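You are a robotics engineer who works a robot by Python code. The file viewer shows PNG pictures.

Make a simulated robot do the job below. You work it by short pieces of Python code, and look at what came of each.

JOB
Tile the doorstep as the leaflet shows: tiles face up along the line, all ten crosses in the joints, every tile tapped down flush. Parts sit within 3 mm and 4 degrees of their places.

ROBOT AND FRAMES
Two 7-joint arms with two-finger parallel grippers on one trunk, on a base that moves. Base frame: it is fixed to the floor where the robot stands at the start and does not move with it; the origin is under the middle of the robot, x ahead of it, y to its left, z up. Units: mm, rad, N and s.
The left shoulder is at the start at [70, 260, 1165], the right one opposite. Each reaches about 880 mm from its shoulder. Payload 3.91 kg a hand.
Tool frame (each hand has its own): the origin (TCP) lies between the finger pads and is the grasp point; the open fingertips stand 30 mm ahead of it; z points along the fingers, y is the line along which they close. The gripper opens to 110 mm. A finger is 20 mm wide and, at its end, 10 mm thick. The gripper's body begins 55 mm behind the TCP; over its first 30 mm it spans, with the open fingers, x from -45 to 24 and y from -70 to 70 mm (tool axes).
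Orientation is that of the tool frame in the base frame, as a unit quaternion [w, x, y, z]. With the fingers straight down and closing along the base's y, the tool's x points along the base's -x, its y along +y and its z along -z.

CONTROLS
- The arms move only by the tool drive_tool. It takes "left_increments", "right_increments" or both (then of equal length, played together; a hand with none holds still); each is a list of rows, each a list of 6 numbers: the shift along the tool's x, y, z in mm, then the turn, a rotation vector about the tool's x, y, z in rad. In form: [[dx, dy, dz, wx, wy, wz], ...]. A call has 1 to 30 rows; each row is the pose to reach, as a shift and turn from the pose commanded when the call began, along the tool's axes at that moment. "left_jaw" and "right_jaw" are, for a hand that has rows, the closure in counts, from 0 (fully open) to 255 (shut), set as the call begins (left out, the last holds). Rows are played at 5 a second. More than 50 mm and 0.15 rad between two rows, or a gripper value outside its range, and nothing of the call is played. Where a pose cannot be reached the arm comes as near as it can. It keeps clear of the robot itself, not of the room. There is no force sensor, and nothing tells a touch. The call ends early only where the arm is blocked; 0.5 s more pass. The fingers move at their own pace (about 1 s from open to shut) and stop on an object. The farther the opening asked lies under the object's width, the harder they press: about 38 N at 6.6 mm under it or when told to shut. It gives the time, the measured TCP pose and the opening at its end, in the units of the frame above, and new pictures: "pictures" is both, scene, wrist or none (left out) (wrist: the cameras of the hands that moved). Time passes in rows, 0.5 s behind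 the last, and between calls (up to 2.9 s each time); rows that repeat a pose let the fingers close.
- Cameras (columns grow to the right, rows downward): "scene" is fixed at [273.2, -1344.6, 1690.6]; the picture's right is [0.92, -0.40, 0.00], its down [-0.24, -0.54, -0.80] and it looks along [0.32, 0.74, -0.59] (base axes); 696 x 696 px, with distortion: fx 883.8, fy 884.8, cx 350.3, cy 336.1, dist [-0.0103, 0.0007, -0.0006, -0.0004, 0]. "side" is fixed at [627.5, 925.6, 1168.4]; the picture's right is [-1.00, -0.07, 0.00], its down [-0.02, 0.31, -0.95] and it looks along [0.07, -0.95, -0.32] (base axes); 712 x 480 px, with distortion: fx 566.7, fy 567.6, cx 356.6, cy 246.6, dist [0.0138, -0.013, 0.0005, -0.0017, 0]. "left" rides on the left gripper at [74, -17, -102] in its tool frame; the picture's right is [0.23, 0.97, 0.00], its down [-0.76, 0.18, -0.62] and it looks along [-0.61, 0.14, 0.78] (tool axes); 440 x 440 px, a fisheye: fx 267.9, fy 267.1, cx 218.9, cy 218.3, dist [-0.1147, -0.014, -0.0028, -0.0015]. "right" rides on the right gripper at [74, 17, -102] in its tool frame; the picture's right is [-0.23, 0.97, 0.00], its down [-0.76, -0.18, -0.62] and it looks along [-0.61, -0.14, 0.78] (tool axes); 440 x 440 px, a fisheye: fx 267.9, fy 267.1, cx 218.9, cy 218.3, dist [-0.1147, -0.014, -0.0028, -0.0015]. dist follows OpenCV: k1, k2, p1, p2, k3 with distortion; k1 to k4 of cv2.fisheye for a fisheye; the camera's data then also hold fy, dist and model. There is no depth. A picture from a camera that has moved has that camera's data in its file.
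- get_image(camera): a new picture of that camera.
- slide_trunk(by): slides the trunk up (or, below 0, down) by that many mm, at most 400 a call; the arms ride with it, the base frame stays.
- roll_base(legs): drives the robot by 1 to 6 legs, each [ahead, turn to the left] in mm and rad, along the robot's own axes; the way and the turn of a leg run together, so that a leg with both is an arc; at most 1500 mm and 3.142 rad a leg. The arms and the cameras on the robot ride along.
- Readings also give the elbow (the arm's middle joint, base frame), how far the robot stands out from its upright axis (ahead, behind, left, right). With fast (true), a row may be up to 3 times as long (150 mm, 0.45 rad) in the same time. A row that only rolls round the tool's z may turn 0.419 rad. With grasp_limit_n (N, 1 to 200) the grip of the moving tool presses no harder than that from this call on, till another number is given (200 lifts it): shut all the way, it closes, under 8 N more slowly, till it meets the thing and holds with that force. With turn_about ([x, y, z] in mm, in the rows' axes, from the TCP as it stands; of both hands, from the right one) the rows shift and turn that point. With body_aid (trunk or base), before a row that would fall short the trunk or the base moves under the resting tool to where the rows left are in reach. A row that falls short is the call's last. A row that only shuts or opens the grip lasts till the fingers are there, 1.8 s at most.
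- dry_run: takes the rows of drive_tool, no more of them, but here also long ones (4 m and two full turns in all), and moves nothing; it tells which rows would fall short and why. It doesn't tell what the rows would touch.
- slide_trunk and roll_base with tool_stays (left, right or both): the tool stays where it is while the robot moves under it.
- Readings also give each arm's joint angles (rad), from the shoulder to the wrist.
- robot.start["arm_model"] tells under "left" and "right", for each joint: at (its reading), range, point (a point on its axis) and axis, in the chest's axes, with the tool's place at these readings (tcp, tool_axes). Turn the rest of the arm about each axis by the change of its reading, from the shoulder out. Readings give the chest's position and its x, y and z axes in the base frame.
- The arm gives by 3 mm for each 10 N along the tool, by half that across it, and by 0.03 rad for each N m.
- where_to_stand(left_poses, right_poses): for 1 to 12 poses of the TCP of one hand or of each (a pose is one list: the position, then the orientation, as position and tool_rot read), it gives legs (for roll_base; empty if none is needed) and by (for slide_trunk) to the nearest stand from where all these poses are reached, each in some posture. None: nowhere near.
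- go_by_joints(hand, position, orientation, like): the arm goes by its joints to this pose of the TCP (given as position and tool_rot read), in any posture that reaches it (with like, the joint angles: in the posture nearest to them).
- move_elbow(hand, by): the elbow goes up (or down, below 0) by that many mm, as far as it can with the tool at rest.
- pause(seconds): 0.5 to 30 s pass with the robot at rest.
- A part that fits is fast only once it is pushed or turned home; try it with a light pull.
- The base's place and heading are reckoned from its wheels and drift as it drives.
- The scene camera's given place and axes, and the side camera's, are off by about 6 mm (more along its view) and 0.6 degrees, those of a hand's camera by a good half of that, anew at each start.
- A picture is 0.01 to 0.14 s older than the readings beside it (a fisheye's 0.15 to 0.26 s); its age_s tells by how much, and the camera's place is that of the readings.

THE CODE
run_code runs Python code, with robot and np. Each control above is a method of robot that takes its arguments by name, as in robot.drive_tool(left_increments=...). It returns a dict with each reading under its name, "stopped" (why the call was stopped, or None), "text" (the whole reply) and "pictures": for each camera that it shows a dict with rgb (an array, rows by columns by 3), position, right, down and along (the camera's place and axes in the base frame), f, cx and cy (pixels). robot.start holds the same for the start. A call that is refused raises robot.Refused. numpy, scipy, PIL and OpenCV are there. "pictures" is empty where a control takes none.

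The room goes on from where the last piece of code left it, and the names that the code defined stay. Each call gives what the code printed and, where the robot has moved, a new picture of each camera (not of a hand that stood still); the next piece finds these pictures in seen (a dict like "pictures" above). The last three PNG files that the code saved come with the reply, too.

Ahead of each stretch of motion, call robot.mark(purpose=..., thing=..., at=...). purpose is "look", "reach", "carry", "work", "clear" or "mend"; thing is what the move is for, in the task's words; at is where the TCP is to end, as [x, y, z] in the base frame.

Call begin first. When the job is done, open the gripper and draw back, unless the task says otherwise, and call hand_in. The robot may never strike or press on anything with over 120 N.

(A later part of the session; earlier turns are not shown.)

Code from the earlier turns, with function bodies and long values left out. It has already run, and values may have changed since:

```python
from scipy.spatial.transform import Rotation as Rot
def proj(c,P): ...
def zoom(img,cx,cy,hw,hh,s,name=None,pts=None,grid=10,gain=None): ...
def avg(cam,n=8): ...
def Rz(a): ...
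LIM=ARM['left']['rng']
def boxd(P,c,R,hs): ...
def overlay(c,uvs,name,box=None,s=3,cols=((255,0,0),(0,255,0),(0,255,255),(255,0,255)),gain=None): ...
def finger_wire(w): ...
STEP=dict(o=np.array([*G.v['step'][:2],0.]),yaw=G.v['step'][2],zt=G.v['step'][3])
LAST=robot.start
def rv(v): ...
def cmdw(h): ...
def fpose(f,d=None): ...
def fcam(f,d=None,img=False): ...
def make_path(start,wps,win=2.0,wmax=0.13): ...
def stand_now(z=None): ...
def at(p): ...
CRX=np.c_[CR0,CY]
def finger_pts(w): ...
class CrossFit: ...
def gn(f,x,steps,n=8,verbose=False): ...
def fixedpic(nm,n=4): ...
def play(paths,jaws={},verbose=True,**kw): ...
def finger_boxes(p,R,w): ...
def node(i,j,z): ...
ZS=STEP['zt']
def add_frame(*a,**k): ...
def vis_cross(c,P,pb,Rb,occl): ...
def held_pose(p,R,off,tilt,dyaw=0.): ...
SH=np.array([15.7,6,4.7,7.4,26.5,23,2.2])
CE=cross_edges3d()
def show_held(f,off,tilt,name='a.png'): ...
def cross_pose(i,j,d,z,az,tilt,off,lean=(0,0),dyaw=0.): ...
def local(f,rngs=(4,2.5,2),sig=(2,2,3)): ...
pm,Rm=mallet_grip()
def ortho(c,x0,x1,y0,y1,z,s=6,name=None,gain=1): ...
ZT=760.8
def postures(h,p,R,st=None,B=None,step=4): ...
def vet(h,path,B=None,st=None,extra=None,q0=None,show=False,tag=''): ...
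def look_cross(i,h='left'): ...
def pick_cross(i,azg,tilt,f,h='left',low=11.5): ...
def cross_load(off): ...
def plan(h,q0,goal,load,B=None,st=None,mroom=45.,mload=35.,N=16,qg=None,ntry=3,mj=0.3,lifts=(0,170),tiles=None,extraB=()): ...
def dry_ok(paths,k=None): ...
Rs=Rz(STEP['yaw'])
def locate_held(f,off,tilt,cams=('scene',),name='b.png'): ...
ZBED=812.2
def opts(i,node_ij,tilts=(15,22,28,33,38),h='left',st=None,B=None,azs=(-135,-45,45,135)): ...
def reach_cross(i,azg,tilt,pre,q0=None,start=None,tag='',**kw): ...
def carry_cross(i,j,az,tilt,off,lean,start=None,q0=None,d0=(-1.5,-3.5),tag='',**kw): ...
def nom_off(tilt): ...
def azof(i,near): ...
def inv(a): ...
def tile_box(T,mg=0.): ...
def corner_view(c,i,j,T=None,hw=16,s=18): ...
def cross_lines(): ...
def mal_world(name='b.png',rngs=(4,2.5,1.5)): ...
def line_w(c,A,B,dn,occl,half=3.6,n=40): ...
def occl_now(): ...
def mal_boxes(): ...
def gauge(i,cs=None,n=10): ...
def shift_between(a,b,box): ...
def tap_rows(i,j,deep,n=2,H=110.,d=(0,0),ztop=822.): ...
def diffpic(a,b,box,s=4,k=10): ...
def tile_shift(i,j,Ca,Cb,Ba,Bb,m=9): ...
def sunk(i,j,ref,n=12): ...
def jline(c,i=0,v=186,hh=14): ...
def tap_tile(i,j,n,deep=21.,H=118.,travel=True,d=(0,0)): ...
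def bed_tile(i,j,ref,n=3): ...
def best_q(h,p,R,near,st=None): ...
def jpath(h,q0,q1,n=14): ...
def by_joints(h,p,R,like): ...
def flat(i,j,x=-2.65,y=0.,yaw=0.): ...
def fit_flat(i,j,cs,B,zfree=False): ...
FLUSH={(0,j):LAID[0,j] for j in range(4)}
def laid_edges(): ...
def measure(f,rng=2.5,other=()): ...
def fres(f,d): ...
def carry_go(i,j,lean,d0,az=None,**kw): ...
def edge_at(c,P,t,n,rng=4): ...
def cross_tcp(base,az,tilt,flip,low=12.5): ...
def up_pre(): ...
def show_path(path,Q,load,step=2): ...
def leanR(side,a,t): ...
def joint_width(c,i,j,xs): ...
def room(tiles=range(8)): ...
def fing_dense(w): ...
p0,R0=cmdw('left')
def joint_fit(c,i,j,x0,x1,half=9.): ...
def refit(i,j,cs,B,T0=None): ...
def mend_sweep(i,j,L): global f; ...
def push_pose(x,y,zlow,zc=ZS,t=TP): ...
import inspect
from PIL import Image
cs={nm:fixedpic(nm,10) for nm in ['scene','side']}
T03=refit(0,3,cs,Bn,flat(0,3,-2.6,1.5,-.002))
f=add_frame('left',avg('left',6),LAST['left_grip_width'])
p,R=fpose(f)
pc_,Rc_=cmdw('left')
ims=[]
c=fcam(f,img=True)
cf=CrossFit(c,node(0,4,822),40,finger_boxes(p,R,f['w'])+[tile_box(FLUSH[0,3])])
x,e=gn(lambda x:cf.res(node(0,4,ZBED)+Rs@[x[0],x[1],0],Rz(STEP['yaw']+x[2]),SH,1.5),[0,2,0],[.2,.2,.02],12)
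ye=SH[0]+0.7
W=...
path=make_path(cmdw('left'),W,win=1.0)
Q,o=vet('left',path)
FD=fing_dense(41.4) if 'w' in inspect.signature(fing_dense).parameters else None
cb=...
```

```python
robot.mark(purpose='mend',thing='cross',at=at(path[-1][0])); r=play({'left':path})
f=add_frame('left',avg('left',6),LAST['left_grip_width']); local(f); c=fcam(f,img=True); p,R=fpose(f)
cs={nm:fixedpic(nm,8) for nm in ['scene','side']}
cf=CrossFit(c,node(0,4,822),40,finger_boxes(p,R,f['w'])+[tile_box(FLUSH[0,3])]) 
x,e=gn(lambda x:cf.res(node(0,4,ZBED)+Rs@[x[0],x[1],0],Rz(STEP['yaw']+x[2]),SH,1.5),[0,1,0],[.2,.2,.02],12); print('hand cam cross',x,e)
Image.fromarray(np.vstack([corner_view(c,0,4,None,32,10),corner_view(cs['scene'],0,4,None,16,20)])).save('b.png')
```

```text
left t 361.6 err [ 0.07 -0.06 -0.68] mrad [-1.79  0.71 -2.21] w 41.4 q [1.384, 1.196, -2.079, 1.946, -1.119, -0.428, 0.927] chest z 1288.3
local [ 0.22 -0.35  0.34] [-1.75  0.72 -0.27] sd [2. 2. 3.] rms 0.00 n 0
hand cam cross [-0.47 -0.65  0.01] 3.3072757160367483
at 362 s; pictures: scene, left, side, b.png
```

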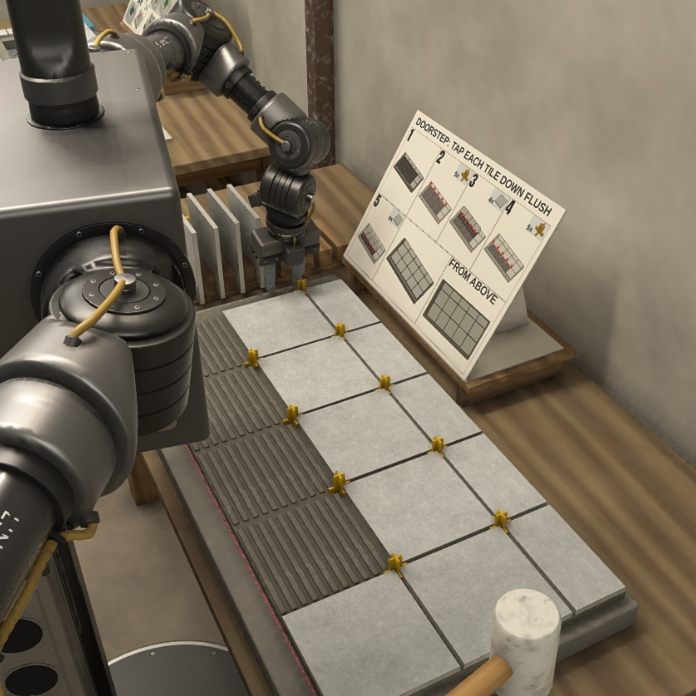

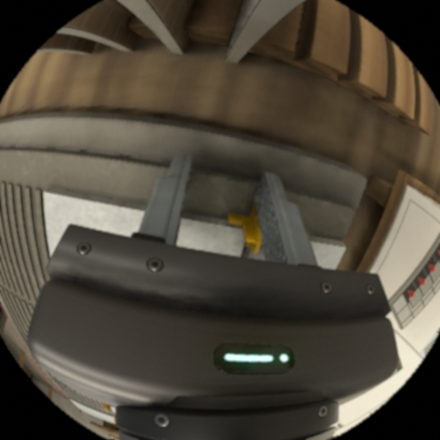

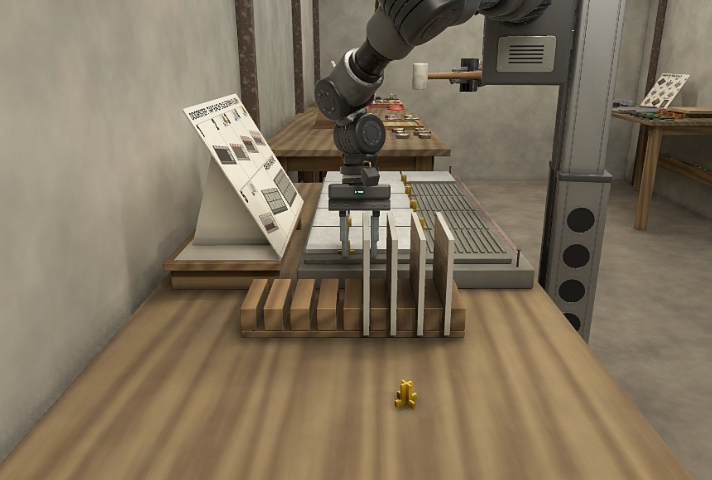

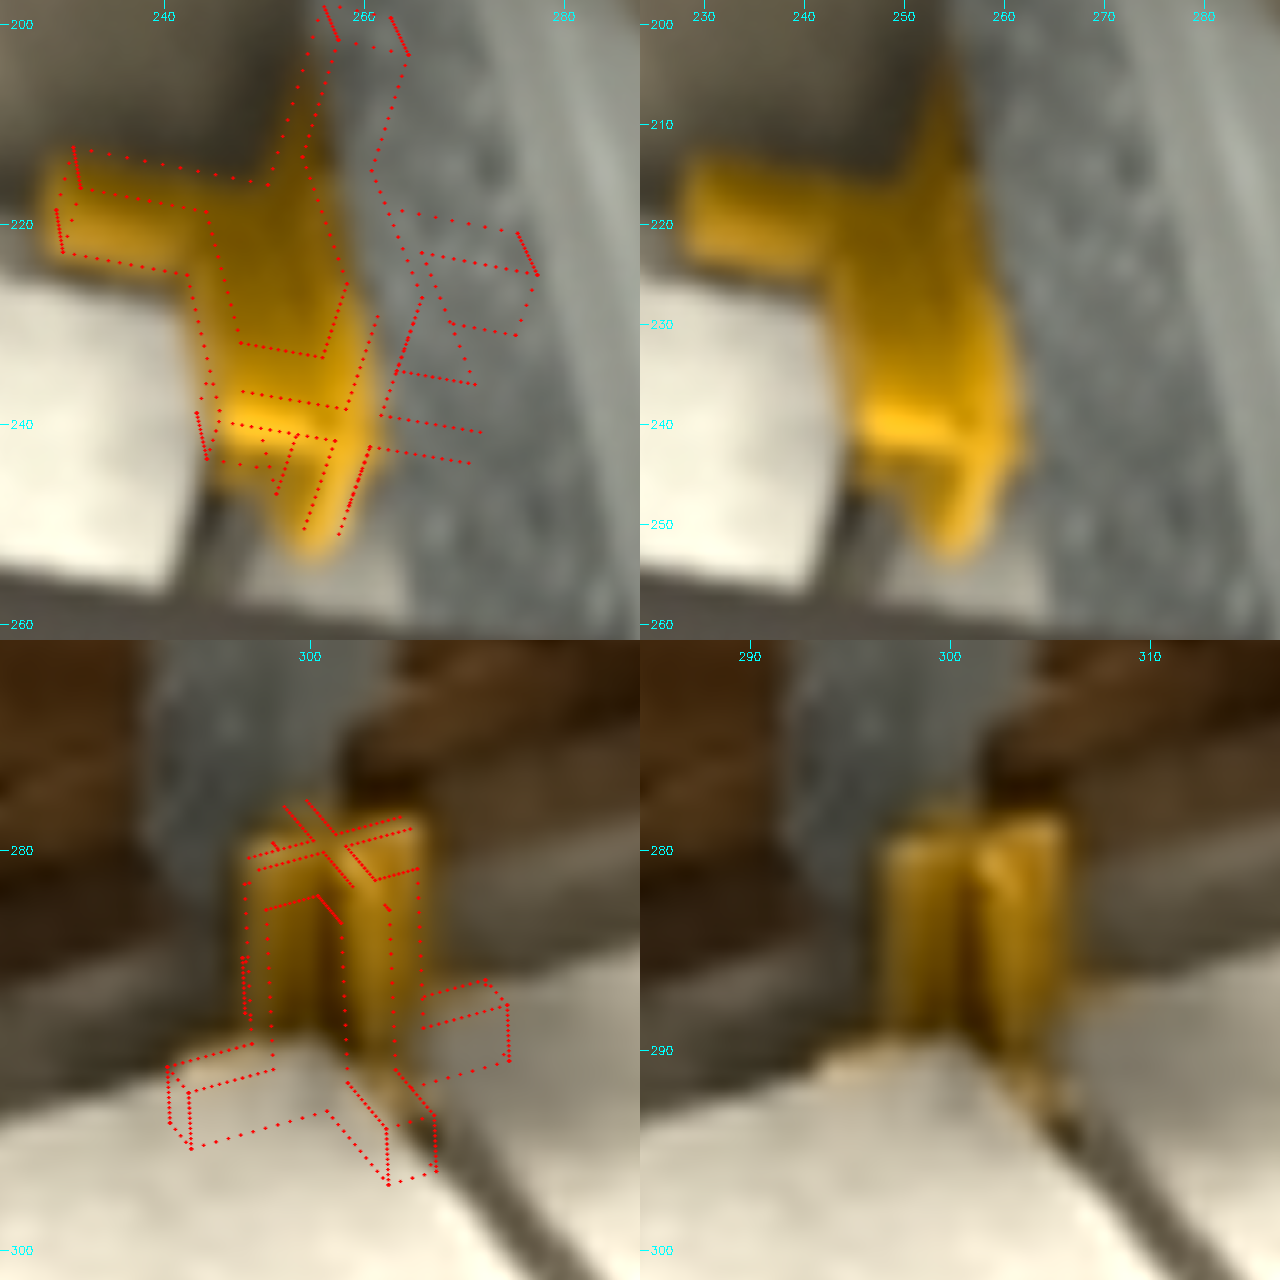

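```python
print(CRX[3,:2],np.degrees(CRX[3,2]))
opts(3,(1,4),tilts=(-22,-15,-8,0,8,15,20,26,32))
print(stand_now(),LAST['left_joint angles'],LIM)
```

```text
[605.3 319. ] 38.0
3 (1, 4) tilt -22 pick [] place [(-45, 0.2, 69), (135, 0.19, 23)]
3 (1, 4) tilt -15 pick [(-97, 0.22, 12)] place [(-135, 0.02, 69), (-45, 0.17, 62), (45, 0.31, 9), (135, 0.16, 32)]
3 (1, 4) tilt -8 pick [(-97, 0.09, 24)] place [(-135, 0.06, 60), (-45, 0.14, 56), (45, 0.22, 15), (135, 0.14, 41)]
3 (1, 4) tilt 0 pick [] place [(-45, 0.14, 50), (45, 0.14, 29), (135, 0.14, 45)]
3 (1, 4) tilt 8 pick [(83, 0.09, 92)] place [(-45, 0.14, 40), (45, 0.07, 47), (135, 0.14, 51)]
3 (1, 4) tilt 15 pick [(83, 0.22, 81)] place [(-45, 0.16, 32), (45, 0.02, 61), (135, 0.17, 61)]
3 (1, 4) tilt 20 pick [(83, 0.3, 72)] place [(-135, 0.04, 26), (-45, 0.18, 26), (135, 0.19, 67)]
3 (1, 4) tilt 26 pick [(83, 0.23, 59)] place [(-135, 0.1, 18), (-45, 0.22, 18), (135, 0.23, 65)]
3 (1, 4) tilt 32 pick [(83, 0.09, 48)] place [(-135, 0.15, 17), (-45, 0.26, 17), (135, 0.21, 57)]
(np.float64(292.22609117197374), np.float64(-525.6181144838267), np.float64(-0.12536361036927682), np.float64(1289.1075449926825)) [1.384, 1.196, -2.079, 1.946, -1.119, -0.428, 0.927] [[-1.15  2.97]
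 [-0.4   2.57]
 [-2.57  2.57]
 [ 0.03  2.51]
 [-1.47  1.47]
 [-2.01  2.01]
 [-3.    3.  ]]
at 362 s; pictures: none, as the robot has not moved
```

```python
TLn=np.radians(21)
pg,Rg=cross_tcp([*CRX[3,:2],ZT],azof(3,83),TLn,1,11.5); print('pick'); postures('left',pg,Rg,step=3)
for az in(135,-45):
    p,R=cross_tcp(node(1,4,ZBED),STEP['yaw']+np.radians(az),TLn,1,11.5); print('place',az); postures('left',p,R,step=3)
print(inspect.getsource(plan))
```

```text
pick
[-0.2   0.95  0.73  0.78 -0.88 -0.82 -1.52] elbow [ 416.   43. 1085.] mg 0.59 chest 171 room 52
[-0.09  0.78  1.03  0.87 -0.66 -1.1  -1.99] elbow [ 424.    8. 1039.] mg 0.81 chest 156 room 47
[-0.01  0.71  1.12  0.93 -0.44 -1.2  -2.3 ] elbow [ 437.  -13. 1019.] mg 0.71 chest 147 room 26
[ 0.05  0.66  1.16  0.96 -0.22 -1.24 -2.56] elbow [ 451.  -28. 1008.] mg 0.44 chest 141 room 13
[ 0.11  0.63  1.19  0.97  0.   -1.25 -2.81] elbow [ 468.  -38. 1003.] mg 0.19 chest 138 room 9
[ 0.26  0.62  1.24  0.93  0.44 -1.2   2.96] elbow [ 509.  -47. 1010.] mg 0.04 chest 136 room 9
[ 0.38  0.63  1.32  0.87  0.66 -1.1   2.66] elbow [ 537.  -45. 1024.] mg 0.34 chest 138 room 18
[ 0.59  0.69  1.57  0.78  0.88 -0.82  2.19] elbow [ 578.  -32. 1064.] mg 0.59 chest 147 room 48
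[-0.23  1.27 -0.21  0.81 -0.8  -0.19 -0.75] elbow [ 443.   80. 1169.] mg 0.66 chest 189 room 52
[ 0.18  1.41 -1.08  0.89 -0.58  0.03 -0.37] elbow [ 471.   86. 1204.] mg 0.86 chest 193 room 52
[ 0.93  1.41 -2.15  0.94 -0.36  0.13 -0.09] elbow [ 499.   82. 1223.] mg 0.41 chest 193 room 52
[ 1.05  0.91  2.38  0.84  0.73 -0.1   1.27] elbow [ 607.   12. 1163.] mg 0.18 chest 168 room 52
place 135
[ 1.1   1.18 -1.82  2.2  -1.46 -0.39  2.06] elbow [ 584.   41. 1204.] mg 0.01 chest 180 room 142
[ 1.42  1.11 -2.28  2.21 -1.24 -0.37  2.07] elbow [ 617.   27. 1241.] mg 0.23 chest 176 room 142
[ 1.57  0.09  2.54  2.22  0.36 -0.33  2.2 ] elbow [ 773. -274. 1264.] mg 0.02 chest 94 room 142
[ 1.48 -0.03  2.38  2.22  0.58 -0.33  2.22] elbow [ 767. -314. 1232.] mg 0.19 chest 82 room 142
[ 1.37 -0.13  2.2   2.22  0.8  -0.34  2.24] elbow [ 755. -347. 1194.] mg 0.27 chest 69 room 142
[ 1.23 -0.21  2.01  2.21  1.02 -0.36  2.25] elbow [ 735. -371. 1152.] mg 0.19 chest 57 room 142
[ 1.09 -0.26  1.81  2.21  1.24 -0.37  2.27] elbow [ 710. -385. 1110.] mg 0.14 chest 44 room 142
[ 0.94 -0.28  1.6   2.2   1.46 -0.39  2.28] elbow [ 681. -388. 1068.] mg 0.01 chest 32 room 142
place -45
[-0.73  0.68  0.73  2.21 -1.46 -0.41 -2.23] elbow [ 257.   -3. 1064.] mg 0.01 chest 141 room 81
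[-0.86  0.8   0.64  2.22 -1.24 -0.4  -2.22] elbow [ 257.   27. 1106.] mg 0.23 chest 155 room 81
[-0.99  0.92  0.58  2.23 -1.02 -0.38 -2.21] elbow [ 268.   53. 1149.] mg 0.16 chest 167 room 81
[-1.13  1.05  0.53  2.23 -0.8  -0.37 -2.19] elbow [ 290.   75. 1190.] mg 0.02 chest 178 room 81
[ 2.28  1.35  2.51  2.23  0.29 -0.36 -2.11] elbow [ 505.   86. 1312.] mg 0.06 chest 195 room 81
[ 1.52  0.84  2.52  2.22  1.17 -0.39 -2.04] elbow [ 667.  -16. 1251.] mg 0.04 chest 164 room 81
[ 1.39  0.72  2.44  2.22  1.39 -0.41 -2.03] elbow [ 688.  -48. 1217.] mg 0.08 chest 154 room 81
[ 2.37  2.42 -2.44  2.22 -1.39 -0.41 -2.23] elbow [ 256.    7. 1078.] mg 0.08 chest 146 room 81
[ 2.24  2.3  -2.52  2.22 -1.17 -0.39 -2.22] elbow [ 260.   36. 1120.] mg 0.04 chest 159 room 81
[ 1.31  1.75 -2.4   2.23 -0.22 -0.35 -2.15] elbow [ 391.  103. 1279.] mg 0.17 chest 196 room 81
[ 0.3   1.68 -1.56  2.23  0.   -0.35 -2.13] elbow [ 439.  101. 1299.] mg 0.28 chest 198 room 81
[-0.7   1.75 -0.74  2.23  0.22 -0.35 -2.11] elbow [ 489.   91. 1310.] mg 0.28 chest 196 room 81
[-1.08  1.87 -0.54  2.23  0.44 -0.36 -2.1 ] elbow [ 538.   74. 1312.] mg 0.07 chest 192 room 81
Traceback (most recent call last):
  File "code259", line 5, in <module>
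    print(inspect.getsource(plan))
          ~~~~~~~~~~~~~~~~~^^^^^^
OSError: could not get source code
at 362 s; pictures: none, as the robot has not moved
```

```python
TL_=TLn; AZ=135
p0,R0=cmdw('left'); Rm=ortho(R0+Rg)
W=[(p0+Rs@[0,7,10],R0,14),(p0+Rs@[0,12,60],R0,42),(np.array([672,-10,985.]),R0,46),(np.array([628,200,985.]),Rm,48),(pg+[0,-8,130],Rg,46),(pg+[0,0,62],Rg,40),(pg+[0,0,32],Rg,22)]
path=make_path((p0,R0),W,win=2.0); Q,o=vet('left',path,extra=finger_pts(42)); show_path(path,Q,finger_pts(42),1)
for p_,R_ in path[:4]:
    P=FD@R_.T+p_; print([round(float(boxd(P,b[0]-Rs@[0,2.3,0],b[1],b[2]).min()),1) for b in cb])
dry_ok({'left':path})
```

```text
Traceback (most recent call last):
  File "code260", line 2, in <module>
    p0,R0=cmdw('left'); Rm=ortho(R0+Rg)
                           ~~~~~^^^^^^^
TypeError: ortho() missing 5 required positional arguments: 'x0', 'x1', 'y0', 'y1', and 'z'
at 362 s; pictures: none, as the robot has not moved
```

```python
def blend(Ra,Rb,t): return Ra@rv(t*Rot.from_matrix(Ra.T@Rb).as_rotvec())
Rm=blend(R0,Rg,.6)
W=[(p0+Rs@[0,7,10],R0,14),(p0+Rs@[0,12,60],R0,42),(np.array([672,-10,985.]),R0,46),(np.array([628,200,985.]),Rm,48),(pg+[0,-8,130],Rg,46),(pg+[0,0,62],Rg,40),(pg+[0,0,32],Rg,22)]
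path=make_path((p0,R0),W,win=2.0); Q,o=vet('left',path,extra=finger_pts(42)); show_path(path,Q,finger_pts(42),1)
for p_,R_ in path[:4]:
    P=FD@R_.T+p_; print([round(float(boxd(P,b[0]-Rs@[0,2.3,0],b[1],b[2]).min()),1) for b in cb])
dry_ok({'left':path})
```

```text
left 17 rows: joint margin 0.01@4, chest 182@0, arm-room 73@16, hand-room 41@0, load-room -3@0, miss 26.8 mm 0.017 rad end q [ 1.04  1.5  -2.1   1.03 -0.49  0.07 -0.2 ] max dq 0.94
[[  1.39   1.2   -2.08   1.95  -1.13  -0.43   0.93 689.26 -63.53 849.52  41.2   -2.5    6.83]
 [  1.43   1.23  -2.07   1.98  -1.17  -0.41   0.93 688.95 -59.04 865.75  56.05  13.73  14.35]
 [  1.52   1.29  -2.05   2.04  -1.27  -0.37   0.94 687.4  -51.63 897.9   67.4   46.39  35.82]
 [  1.62   1.36  -2.01   2.09  -1.39  -0.31   0.93 682.28 -37.02 935.79  83.98  40.2   75.56]
 [  1.92   1.44  -2.22   2.12  -1.45  -0.25   0.87 674.27 -13.35 968.55 106.56  24.12 116.1 ]
 [  2.22   1.49  -2.49   2.05  -1.45  -0.25   0.72 665.47  21.67 983.9  113.9   29.89 149.7 ]
 [  2.22   1.55  -2.49   1.92  -1.45  -0.3    0.53 656.13  65.75 985.   106.18  30.92 182.81]
 [  1.34   1.69  -1.55   1.87  -1.45  -0.29   0.32 646.75 110.53 985.   104.82  30.86 220.17]
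 [  1.33   1.74  -1.56   1.75  -1.37  -0.28   0.12 637.36 155.3  984.99 103.71  31.01 260.19]
 [  1.32   1.77  -1.59   1.62  -1.28  -0.27  -0.06 628.19 198.37 980.11  97.55  39.17 298.38]
 [  1.29   1.77  -1.65   1.49  -1.15  -0.24  -0.22 619.4  238.28 966.28  83.63  69.98 331.  ]
 [  1.26   1.75  -1.73   1.35  -1.01  -0.18  -0.35 611.   275.72 947.18  78.04  97.59 359.68]
 [  1.22   1.7   -1.84   1.23  -0.86  -0.1   -0.39 605.74 300.8  921.28  80.24 110.92 373.11]
 [  1.17   1.63  -1.96   1.14  -0.71  -0.03  -0.34 604.5  309.83 887.59  76.57  95.2  372.17]
 [  1.1    1.56  -2.05   1.08  -0.58   0.03  -0.27 604.5  312.14 858.05  71.49  65.66 368.64]
 [  1.06   1.51  -2.09   1.04  -0.51   0.06  -0.21 604.5  312.52 841.25  71.79  48.85 366.76]
 [  1.04   1.5   -2.1    1.03  -0.49   0.07  -0.2  604.5  312.52 835.89  71.79  43.5  366.21]]
[16.2, 3.2, 6.8]
[26.8, 18.3, 14.6]
[56.5, 51.1, 36.3]
[96.9, 91.7, 76.0]
dry: left hand would fall short: row 6, 7, 8, 9, 10, 11, 12, 13 (row 6: joint 3, 5 at its end (1 is at the shoulder); short by 7.0 mm and 0.0 rad; another posture of the arm reaches the last pose; with body_aid the robot looks for a place from which the rows are in reach)
Traceback (most recent call last):
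  File "code261", line 7, in <module>
    dry_ok({'left':path})
    ~~~~~~^^^^^^^^^^^^^^^
  File "code78", line 12, in dry_ok
    r=dryp(paths,k); assert 'every row is in reach' in r['text'], 'dry run falls short'
                            ^^^^^^^^^^^^^^^^^^^^^^^^^^^^^^^^^^^^
AssertionError: dry run falls short
at 362 s; pictures: scene, side
```

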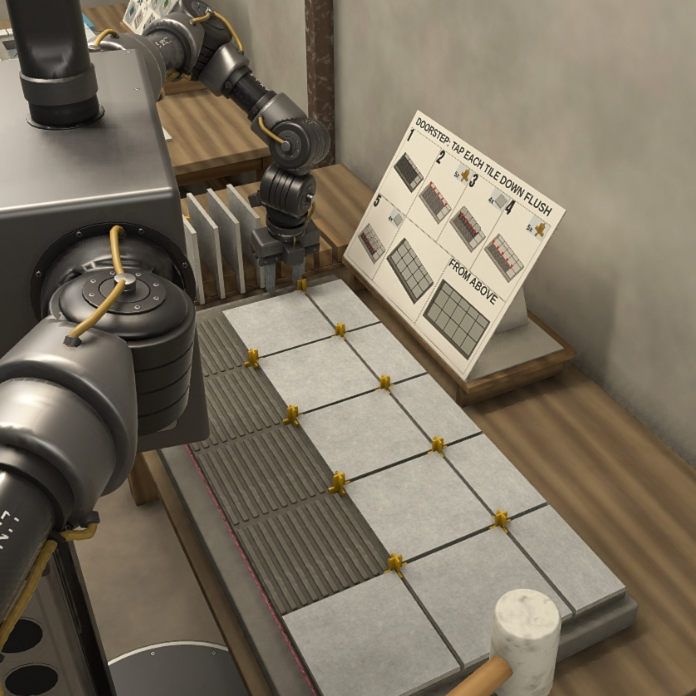

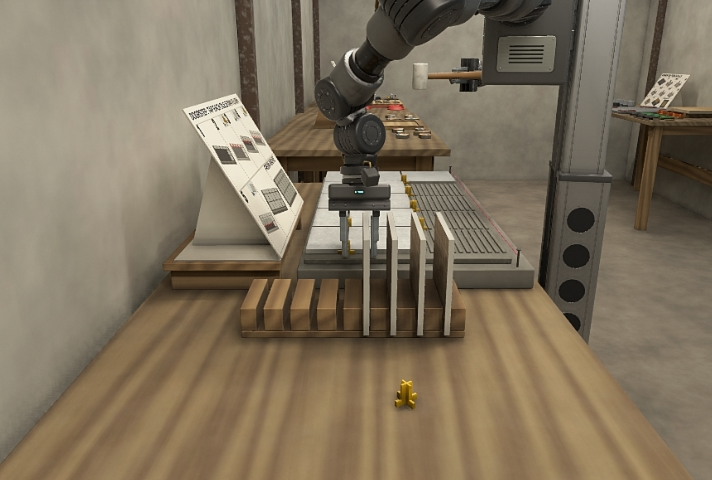

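```python
W=[(p0+Rs@[0,7,10],R0,14),(p0+Rs@[0,14,55],leanR(94,80,19),42),(np.array([690,-5,985.]),leanR(92,65,33),46),(np.array([632,200,985.]),leanR(88,72,30),48),(pg+[0,-8,130],Rg,46),(pg+[0,0,62],Rg,40),(pg+[0,0,32],Rg,22)]
path=make_path((p0,R0),W,win=2.0); Q,o=vet('left',path,extra=finger_pts(42)); show_path(path,Q,finger_pts(42),1)
for p_,R_ in path[:4]:
    P=FD@R_.T+p_; print([round(float(boxd(P,b[0]-Rs@[0,2.3,0],b[1],b[2]).min()),1) for b in cb])
dry_ok({'left':path})
```

```text
left 17 rows: joint margin 0.01@4, chest 182@0, arm-room 73@16, hand-room 41@0, load-room -3@0, miss 22.3 mm 0.053 rad end q [ 1.29  1.48 -2.41  1.04 -0.45  0.09 -0.15] max dq 0.60
[[  1.39   1.2   -2.08   1.95  -1.13  -0.43   0.93 689.26 -63.53 849.52  41.23  -2.51   6.84]
 [  1.43   1.22  -2.07   2.    -1.19  -0.45   0.96 688.91 -58.4  865.75  57.58  13.05  15.6 ]
 [  1.5    1.25  -2.07   2.09  -1.32  -0.52   1.07 688.72 -48.83 897.86  68.11  45.36  40.66]
 [  1.74   1.24  -2.29   2.2   -1.4   -0.58   1.18 689.08 -32.41 935.74  80.47  29.4   83.29]
 [  1.95   1.27  -2.45   2.27  -1.46  -0.64   1.21 688.1   -8.55 968.53  95.09  19.74 124.48]
 [  2.1    1.41  -2.53   2.23  -1.46  -0.69   1.02 681.06  25.9  983.9   91.39  26.44 160.22]
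 [  1.64   1.58  -1.93   2.16  -1.46  -0.68   0.75 669.08  68.94 985.    84.52  28.1  193.02]
 [  1.56   1.72  -1.83   2.05  -1.39  -0.66   0.46 656.71 112.66 985.    84.58  26.3  228.88]
 [  1.58   1.8   -1.82   1.93  -1.28  -0.62   0.21 644.34 156.37 984.99  86.14  26.86 267.16]
 [  1.58   1.85  -1.83   1.79  -1.19  -0.55  -0.02 632.58 198.64 980.11  83.35  45.75 301.63]
 [  1.57   1.84  -1.87   1.61  -1.1   -0.44  -0.21 621.93 238.28 966.28  73.56  72.18 331.28]
 [  1.55   1.79  -1.93   1.4   -1.02  -0.3   -0.38 612.11 275.72 947.18  74.67  97.06 358.08]
 [  1.52   1.72  -2.05   1.23  -0.91  -0.16  -0.44 605.96 300.8  921.28  79.68 110.55 372.75]
 [  1.47   1.64  -2.21   1.14  -0.74  -0.05  -0.38 604.5  309.83 887.59  76.57  95.2  372.17]
 [  1.39   1.55  -2.35   1.08  -0.58   0.04  -0.26 604.5  312.14 858.05  71.49  65.66 368.64]
 [  1.32   1.5   -2.4    1.05  -0.48   0.08  -0.17 604.5  312.52 841.25  71.79  48.85 366.76]
 [  1.29   1.48  -2.41   1.04  -0.45   0.09  -0.15 604.5  312.52 835.89  71.79  43.5  366.21]]
[16.2, 3.2, 6.9]
[28.2, 19.3, 15.9]
[60.6, 54.3, 41.1]
[102.6, 98.1, 83.6]
dry: left hand would fall short: row 7, 8, 9, 10, 11 (row 7: joint 3, 5 at its end (1 is at the shoulder); short by 44.0 mm and 0.017 rad; another posture of the arm reaches the last pose; with body_aid the robot looks for a place from which the rows are in reach)
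Traceback (most recent call last):
  File "code262", line 5, in <module>
    dry_ok({'left':path})
    ~~~~~~^^^^^^^^^^^^^^^
  File "code78", line 12, in dry_ok
    r=dryp(paths,k); assert 'every row is in reach' in r['text'], 'dry run falls short'
                            ^^^^^^^^^^^^^^^^^^^^^^^^^^^^^^^^^^^^
AssertionError: dry run falls short
at 362 s; pictures: scene, side
```

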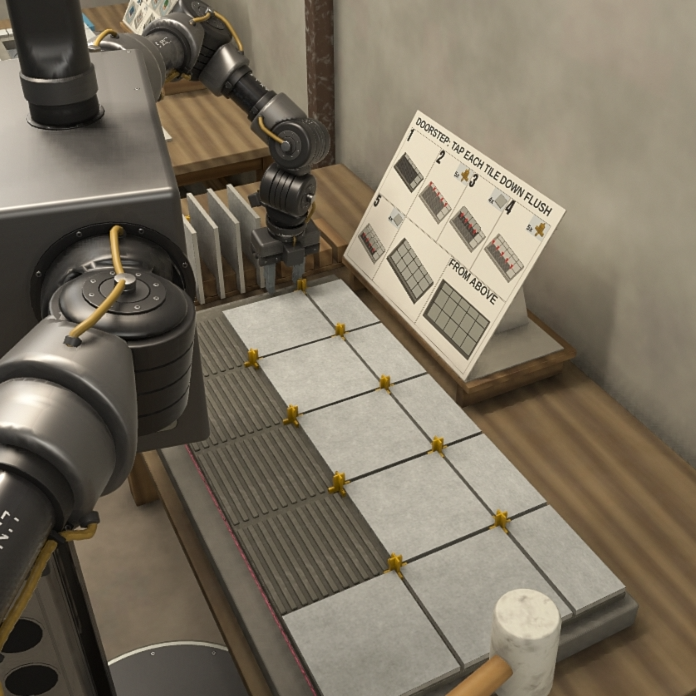

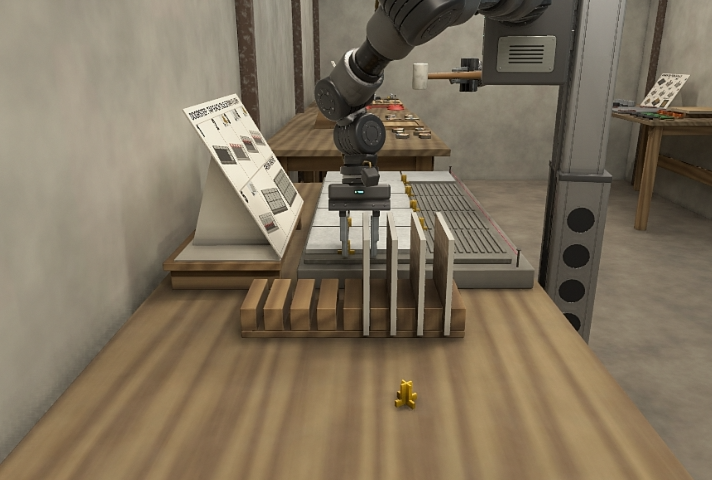

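```python
pre=[(p0+Rs@[0,7,10],R0,14),(p0+Rs@[0,10,40],R0,35)]
pathA,QA,_,_=reach_cross(3,azof(3,83),TL_,pre)
if pathA: show_path(pathA,QA,finger_pts(42),1)
W=[(p0+Rs@[0,7,10],R0,14),(p0+Rs@[10,14,45],R0,42),(np.array([745,10,935.]),leanR(92,40,14),46),(np.array([715,200,935.]),leanR(88,60,18),48),(pg+[12,-8,110],Rg,46),(pg+[0,0,62],Rg,40),(pg+[0,0,32],Rg,22)]
path=make_path((p0,R0),W,win=2.0); Q,o=vet('left',path,extra=finger_pts(42)); show_path(path,Q,finger_pts(42),1)
dry_ok({'left':path})
```

```text
cost 0.28 left 18 rows: joint margin 0.19@17, chest 182@0, arm-room 73@17, hand-room 41@0, load-room -3@0, miss 0.0 mm 0.000 rad end q [ 1.26  1.49 -2.37  1.04 -0.45  0.09 -0.15] max dq 0.15
[[  1.39   1.2   -2.08   1.95  -1.13  -0.43   0.93 689.26 -63.53 849.52  41.19  -2.5    6.84]
 [  1.43   1.23  -2.07   1.98  -1.17  -0.41   0.93 689.11 -59.17 863.98  54.24  11.94  13.68]
 [  1.48   1.29  -2.04   2.    -1.2   -0.37   0.92 693.33 -54.5  885.03  63.15  32.76  24.38]
 [  1.53   1.36  -2.01   1.99  -1.17  -0.29   0.87 704.46 -46.92 904.4   62.3   51.73  43.74]
 [  1.58   1.46  -1.96   1.95  -1.14  -0.2    0.8  718.61 -30.39 927.82  65.38  46.02  65.47]
 [  1.64   1.55  -1.91   1.9   -1.14  -0.12   0.69 729.45  -3.31 955.26  77.71  31.17  99.32]
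 [  1.68   1.63  -1.87   1.84  -1.17  -0.07   0.58 729.67  32.27 976.07  94.54  31.93 136.34]
 [  1.7    1.69  -1.84   1.76  -1.2   -0.05   0.45 720.45  71.95 987.22 105.48  35.07 172.69]
 [  1.71   1.73  -1.81   1.68  -1.23  -0.06   0.32 709.14 112.26 992.91 110.24  36.03 209.53]
 [  1.7    1.75  -1.8    1.59  -1.23  -0.08   0.18 697.62 152.4  993.64 111.14  34.86 246.68]
 [  1.67   1.76  -1.81   1.49  -1.19  -0.1    0.05 683.95 189.97 984.66 100.67  27.23 280.67]
 [  1.63   1.74  -1.87   1.4   -1.12  -0.1   -0.07 667.76 222.17 963.7   82.27  48.34 309.77]
 [  1.58   1.71  -1.97   1.31  -1.01  -0.08  -0.17 650.77 249.49 936.15  61.23  72.45 333.65]
 [  1.52   1.67  -2.08   1.22  -0.88  -0.05  -0.24 633.36 274.55 907.72  57.6   90.54 350.26]
 [  1.44   1.62  -2.2    1.14  -0.72  -0.01  -0.28 616.1  297.64 880.81  66.79  87.15 361.16]
 [  1.35   1.55  -2.31   1.08  -0.57   0.04  -0.24 606.16 310.43 857.12  70.12  64.54 367.1 ]
 [  1.28   1.5   -2.36   1.05  -0.48   0.08  -0.18 604.5  312.52 841.27  71.79  48.88 366.77]
 [  1.26   1.49  -2.37   1.04  -0.45   0.09  -0.15 604.5  312.52 835.89  71.79  43.5  366.21]]
left 16 rows: joint margin 0.18@15, chest 182@0, arm-room 73@15, hand-room 41@0, load-room -2@0, miss 0.0 mm 0.000 rad end q [ 1.27  1.49 -2.38  1.04 -0.45  0.09 -0.15] max dq 0.18
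[[  1.39   1.2   -2.08   1.95  -1.13  -0.43   0.93 689.3  -63.45 849.64  41.29  -2.38   6.91]
 [  1.44   1.23  -2.07   1.97  -1.17  -0.4    0.92 692.24 -57.39 865.73  55.62  13.71  15.68]
 [  1.51   1.29  -2.04   1.98  -1.21  -0.38   0.86 704.51 -41.96 892.24  55.51  42.15  38.58]
 [  1.57   1.38  -2.01   1.95  -1.19  -0.36   0.71 725.19 -15.37 916.61  51.18  25.94  71.22]
 [  1.6    1.47  -1.98   1.88  -1.14  -0.34   0.53 738.3   20.36 931.09  53.78  22.26 107.14]
 [  1.61   1.53  -1.98   1.79  -1.11  -0.31   0.37 736.58  63.35 935.    51.21  23.06 147.99]
 [  1.61   1.57  -1.98   1.68  -1.09  -0.29   0.21 729.37 109.02 935.    50.82  18.89 192.19]
 [  1.61   1.59  -1.98   1.55  -1.05  -0.25   0.05 722.15 154.69 935.    50.59  14.75 237.54]
 [  1.6    1.61  -1.99   1.44  -1.02  -0.21  -0.09 708.97 196.82 933.32  49.55  22.41 277.66]
 [  1.58   1.63  -2.01   1.35  -0.99  -0.19  -0.21 684.58 232.28 928.48  44.34  54.7  309.01]
 [  1.55   1.66  -2.03   1.28  -0.95  -0.16  -0.31 654.41 264.3  922.01  51.67  79.87 337.24]
 [  1.51   1.66  -2.08   1.2   -0.88  -0.12  -0.39 627.29 292.57 911.34  69.46  99.26 359.99]
 [  1.45   1.62  -2.2    1.13  -0.74  -0.04  -0.37 610.66 308.19 887.39  74.7   94.98 369.59]
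 [  1.37   1.55  -2.32   1.08  -0.58   0.03  -0.26 605.35 311.95 858.74  71.28  66.35 368.42]
 [  1.29   1.5   -2.37   1.05  -0.48   0.08  -0.18 604.5  312.52 841.43  71.79  49.04 366.78]
 [  1.27   1.49  -2.38   1.04  -0.45   0.09  -0.15 604.5  312.52 835.89  71.79  43.5  366.21]]
dry: every row is in reach
at 362 s; pictures: scene, side
```

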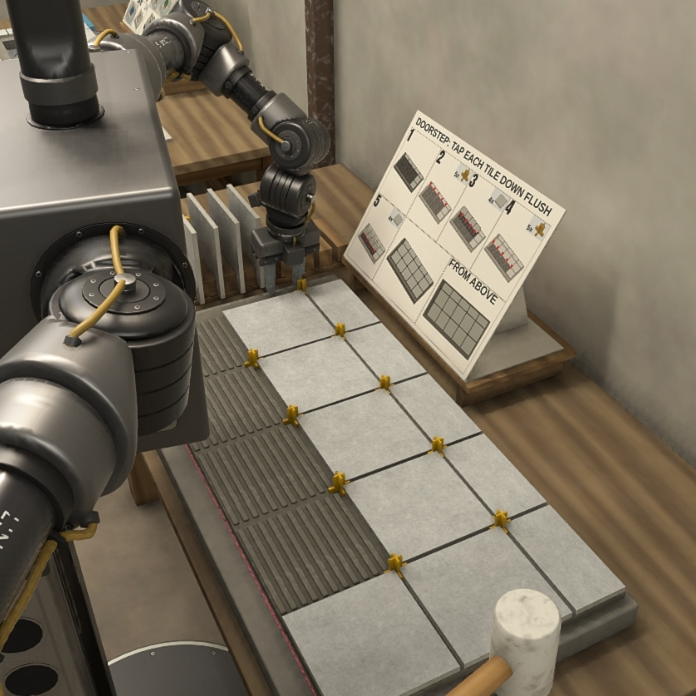

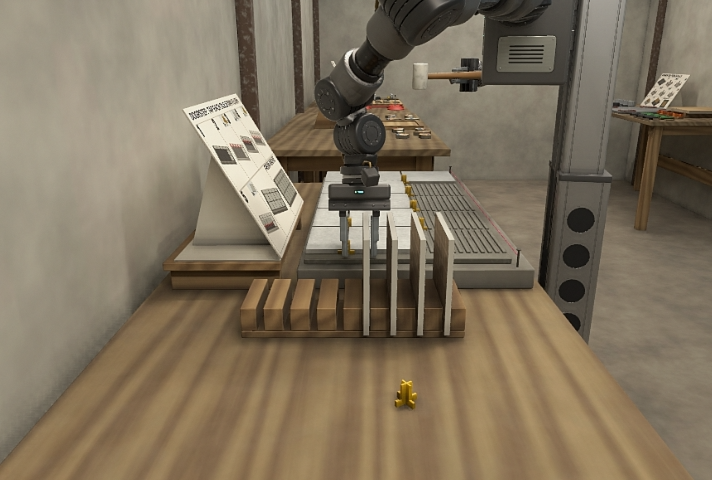

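```python
W=[(p0+Rs@[0,7,10],R0,14),(p0+Rs@[10,14,45],R0,42),(np.array([750,10,938.]),leanR(92,40,14),46),(np.array([730,205,940.]),leanR(88,60,18),48),(pg+[12,-8,110],Rg,46),(pg+[0,0,62],Rg,40),(pg+[0,0,32],Rg,22)]
path=make_path((p0,R0),W,win=2.0); Q,o=vet('left',path,extra=finger_pts(42)); print(o[:,3:5].T.round())
dry_ok({'left':path}); assert o[2:,4].min()>20
robot.mark(purpose='reach',thing='cross',at=at(path[-1][0])); r=play({'left':path})
f=look_cross(3)
```

```text
left 16 rows: joint margin 0.18@15, chest 182@0, arm-room 73@15, hand-room 41@0, load-room -2@0, miss 0.0 mm 0.000 rad end q [ 1.27  1.49 -2.39  1.04 -0.45  0.09 -0.15] max dq 0.17
[[41. 57. 56. 53. 57. 55. 55. 55. 53. 48. 54. 69. 75. 71. 72. 72.]
 [-2. 15. 44. 27. 28. 31. 30. 28. 32. 59. 82. 99. 97. 68. 49. 44.]]
dry: every row is in reach
left t 365.3 err [-0.8   1.06 -0.98] mrad [-2.24 -1.59  0.96] w 41.4 q [1.066, 1.489, -2.155, 1.021, -0.466, 0.087, -0.178] chest z 1291.2
cross 3 [606.01 317.06] 37.530981230335556 moved [ 0.71 -1.94] rms 3.1
at 365 s; pictures: scene, left, side, a.png
```

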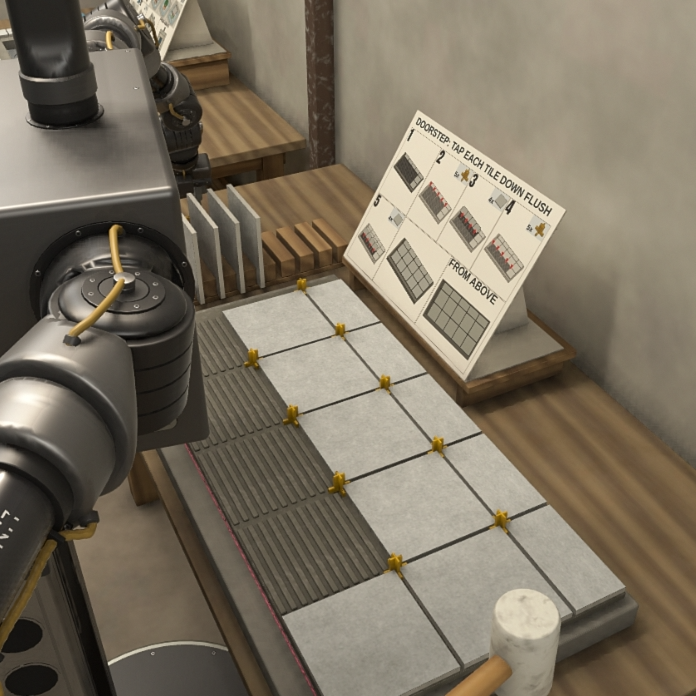

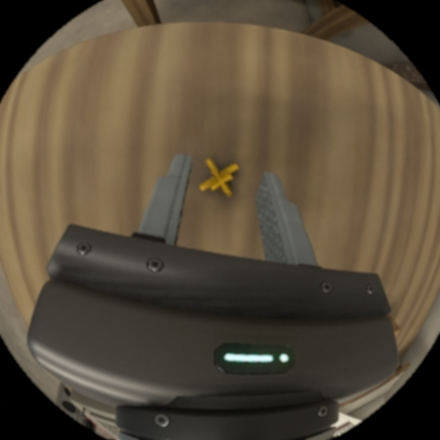

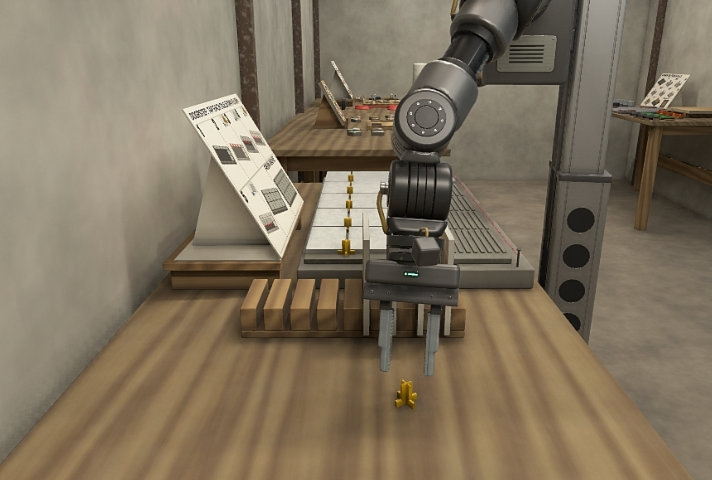

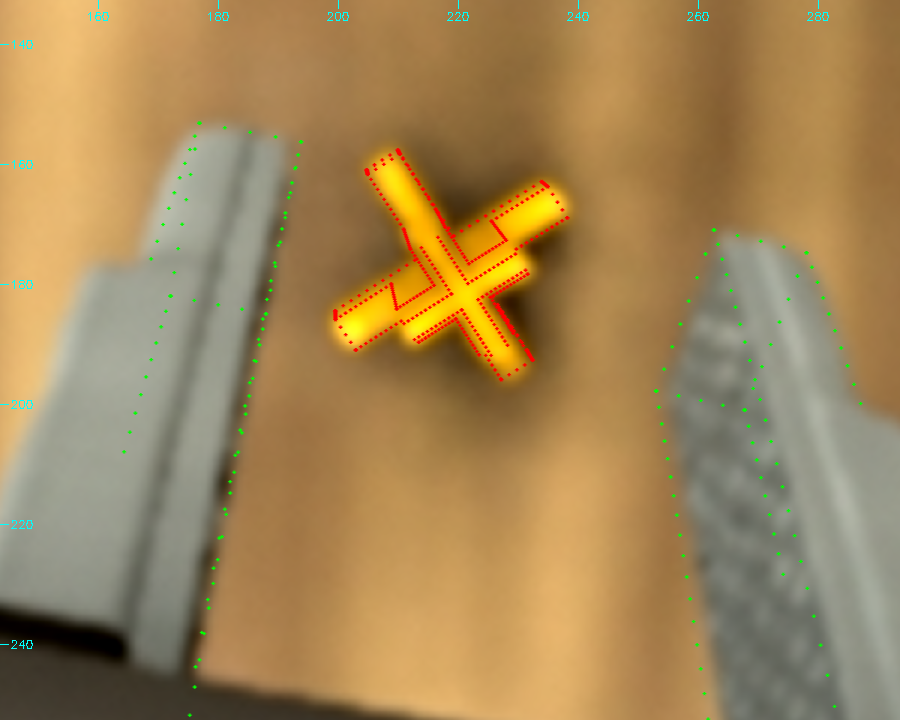

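```python
f,OFF=pick_cross(3,azof(3,83),TL_,f); print(OFF,nom_off(TL_))
o2=locate_held(f,OFF,TL_); print(o2); show_held(f,o2,TL_)
```

```text
left 5 rows: joint margin 0.37@4, chest 193@4, arm-room 50@4, hand-room 68@2, load-room 11@4, miss 0.0 mm 0.000 rad end q [ 0.95  1.4  -2.19  0.95 -0.35  0.12 -0.08] max dq 0.04
left t 368.3 err [ 0.01 -1.67 -0.18] mrad [-1.03  0.93  3.87] w 13.3 q [0.946, 1.407, -2.176, 0.958, -0.354, 0.115, -0.082] chest z 1291.2
off [-7.98 -0.18 43.07]
[-7.98  0.   43.07] [-9.35 -0.   42.57]
shift in step axes [-0.25  1.46  2.6 ] rms 6.5
[-5.76 -0.53 41.14]
at 368 s; pictures: scene, left, side, b.png, a.png
```

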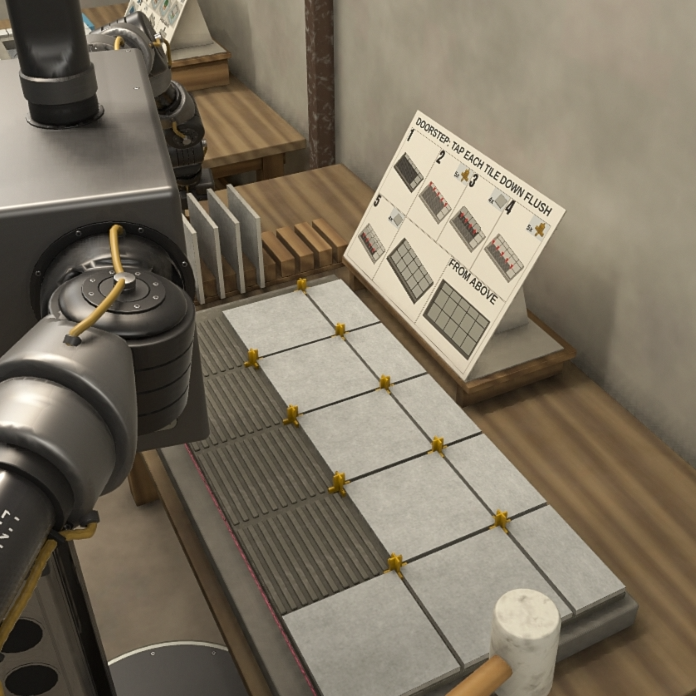

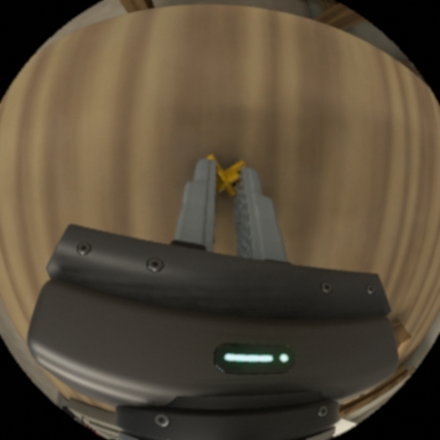

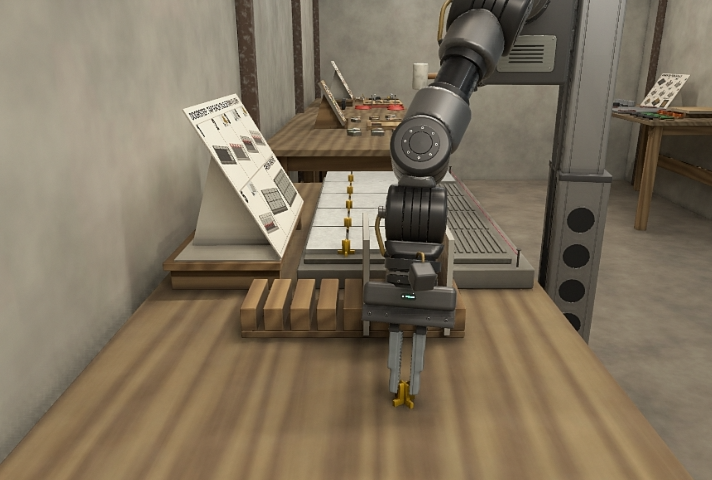

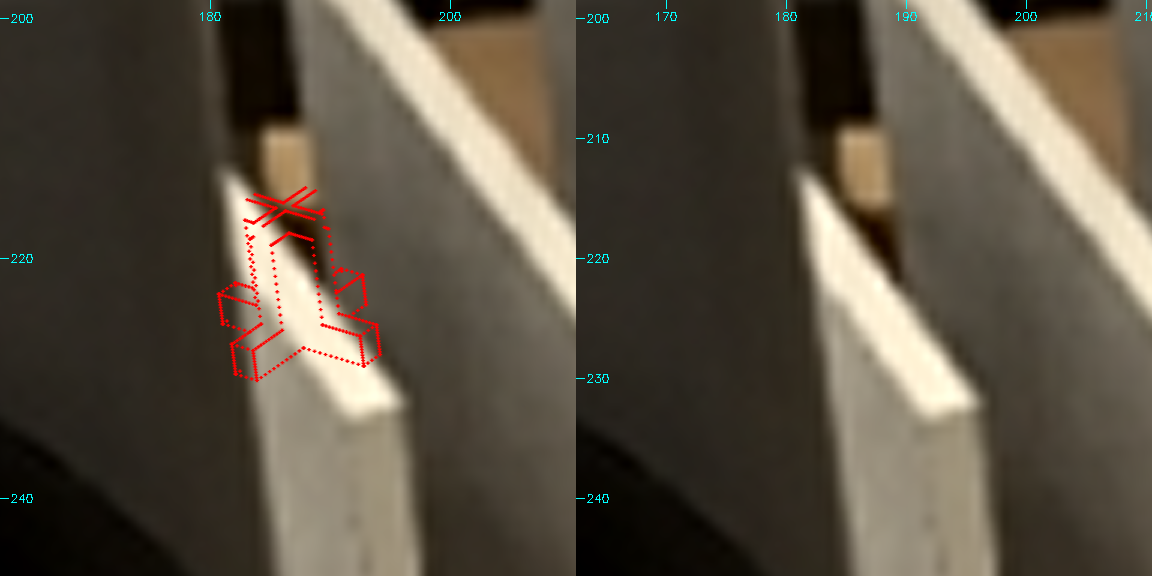

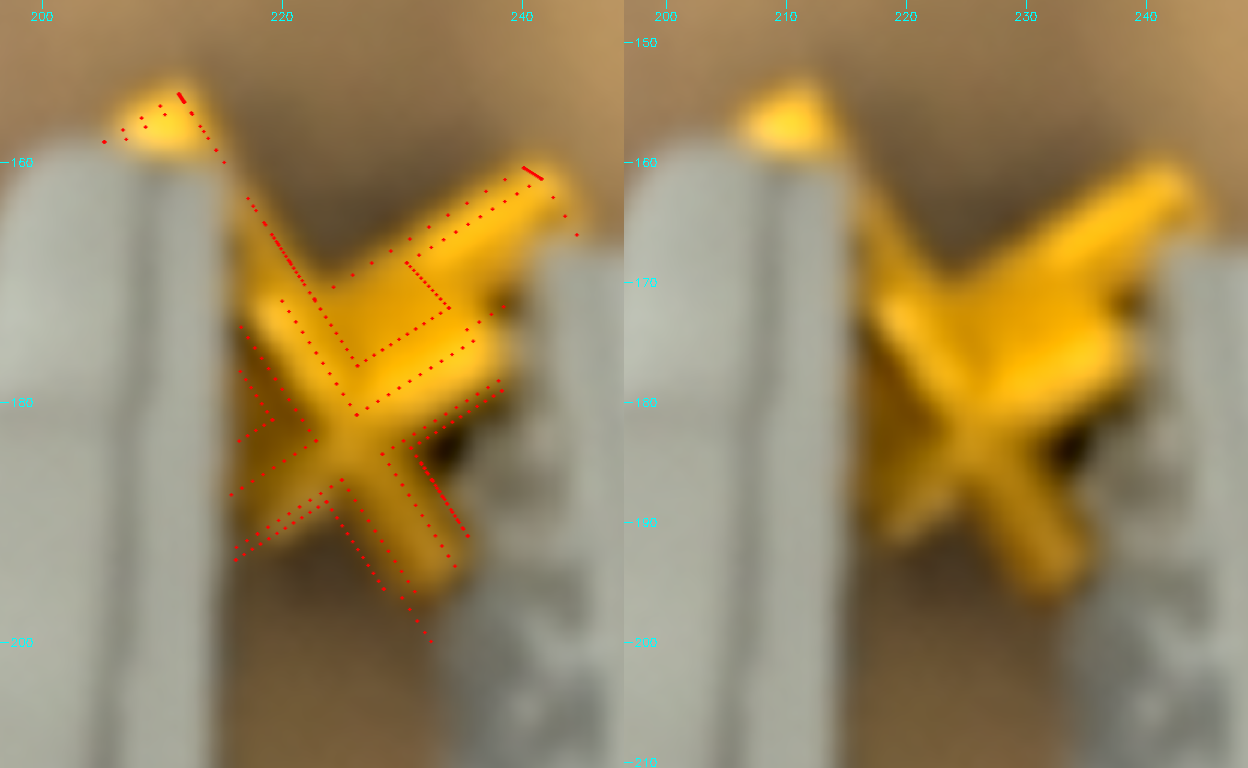

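```python
c=fixedpic('side',8); p,R=fpose(f); pb,Rb=held_pose(f,OFF,TL_)[:2] if False else (p+R@OFF,Rz(CRX[3,2]))
u,v=proj(c,pb+[0,0,20])[0].round(); ok=vis_cross(c,CE,pb,Rb,[])
Image.fromarray(np.hstack([overlay(c,[proj(c,CE[ok]@Rb.T+pb),proj(c,finger_wire(f['w'])@R.T+p)],None,(u-26,v-28,u+26,v+28),13,gain=1),zoom(c['rgb'],u,v,26,28,13,gain=1)])).save('a.png')
p0,R0=cmdw('left'); ph,Rh=cross_pose(1,4,(-4.5,4.5),ZS+6,AZ,TL_,OFF)
print(ph); L=cross_load(OFF)
path,Q=carry_cross(1,4,AZ,TL_,OFF,(0,0),d0=(-4.5,4.5),extraB=cross_lines()); show_path(path,Q,L,1)
```

```text
[563.08 -95.85 869.61]
cost 0.47 left 23 rows: joint margin 0.01@19, chest 180@22, arm-room 53@0, hand-room 40@7, load-room -1@0, miss 0.0 mm 0.000 rad end q [ 1.31  1.18 -2.06  2.25 -1.39 -0.36  2.08] max dq 0.18
[[  0.96   1.41  -2.18   0.96  -0.37   0.12  -0.09 605.08 310.38 808.43  67.88  -1.17 366.59]
 [  1.03   1.46  -2.16   1.01  -0.43   0.09  -0.15 605.65 310.2  825.05  68.29  15.45 367.09]
 [  1.11   1.52  -2.12   1.06  -0.5    0.05  -0.17 616.06 306.8  846.31  66.36  36.78 365.13]
 [  1.16   1.55  -2.07   1.11  -0.53   0.02  -0.12 639.13 299.23 862.04  60.39  52.96 359.62]
 [  1.2    1.57  -2.02   1.15  -0.54  -0.    -0.03 665.9  289.86 876.49  54.66  68.52 354.05]
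 [  1.25   1.59  -1.98   1.19  -0.56  -0.03   0.06 692.49 279.42 893.12  46.73  84.2  342.45]
 [  1.29   1.6   -1.94   1.24  -0.57  -0.06   0.16 718.29 266.73 911.11  47.61  71.98 329.81]
 [  1.33   1.62  -1.9    1.29  -0.59  -0.09   0.28 741.58 248.38 928.41  40.01  68.92 314.78]
 [  1.37   1.63  -1.86   1.37  -0.63  -0.12   0.41 759.95 220.42 941.52  51.79  74.41 291.87]
 [  1.4    1.63  -1.84   1.47  -0.68  -0.15   0.57 771.35 182.81 948.37  54.28  77.4  258.96]
 [  1.42   1.62  -1.82   1.57  -0.75  -0.18   0.73 775.36 140.84 949.3   58.14  80.69 221.87]
 [  1.42   1.6   -1.81   1.67  -0.82  -0.2    0.88 772.47  98.65 945.92  56.9   75.07 183.87]
 [  1.43   1.57  -1.81   1.76  -0.9   -0.22   1.03 763.22  57.68 939.78  52.48  62.87 140.6 ]
 [  1.43   1.54  -1.81   1.85  -0.98  -0.24   1.18 747.71  18.19 932.18  54.32  46.94  97.26]
 [  1.42   1.49  -1.82   1.94  -1.06  -0.25   1.34 726.15 -18.73 924.15  61.46  50.42  58.33]
 [  1.41   1.45  -1.83   2.03  -1.15  -0.27   1.51 698.72 -50.34 916.01  60.82  51.72  36.53]
 [  1.39   1.39  -1.86   2.11  -1.23  -0.27   1.68 665.69 -75.02 908.36  57.7   43.63  36.24]
 [  1.37   1.34  -1.89   2.2   -1.33  -0.28   1.86 628.01 -91.51 904.31  68.39  37.47  71.64]
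 [  1.36   1.28  -1.92   2.29  -1.44  -0.28   2.03 590.18 -97.16 906.62  77.98  38.07 112.34]
 [  1.39   1.23  -2.03   2.33  -1.46  -0.3    2.12 567.74 -96.35 903.96  76.82  34.68 131.94]
 [  1.35   1.2   -2.05   2.3   -1.43  -0.33   2.11 563.08 -95.85 889.98  70.45  20.58 130.53]
 [  1.32   1.19  -2.06   2.26  -1.4   -0.36   2.09 563.08 -95.85 877.09  66.5    7.69 126.61]
 [  1.31   1.18  -2.06   2.25  -1.39  -0.36   2.08 563.08 -95.85 872.61  65.67   3.21 125.53]]
at 368 s; pictures: a.png
```

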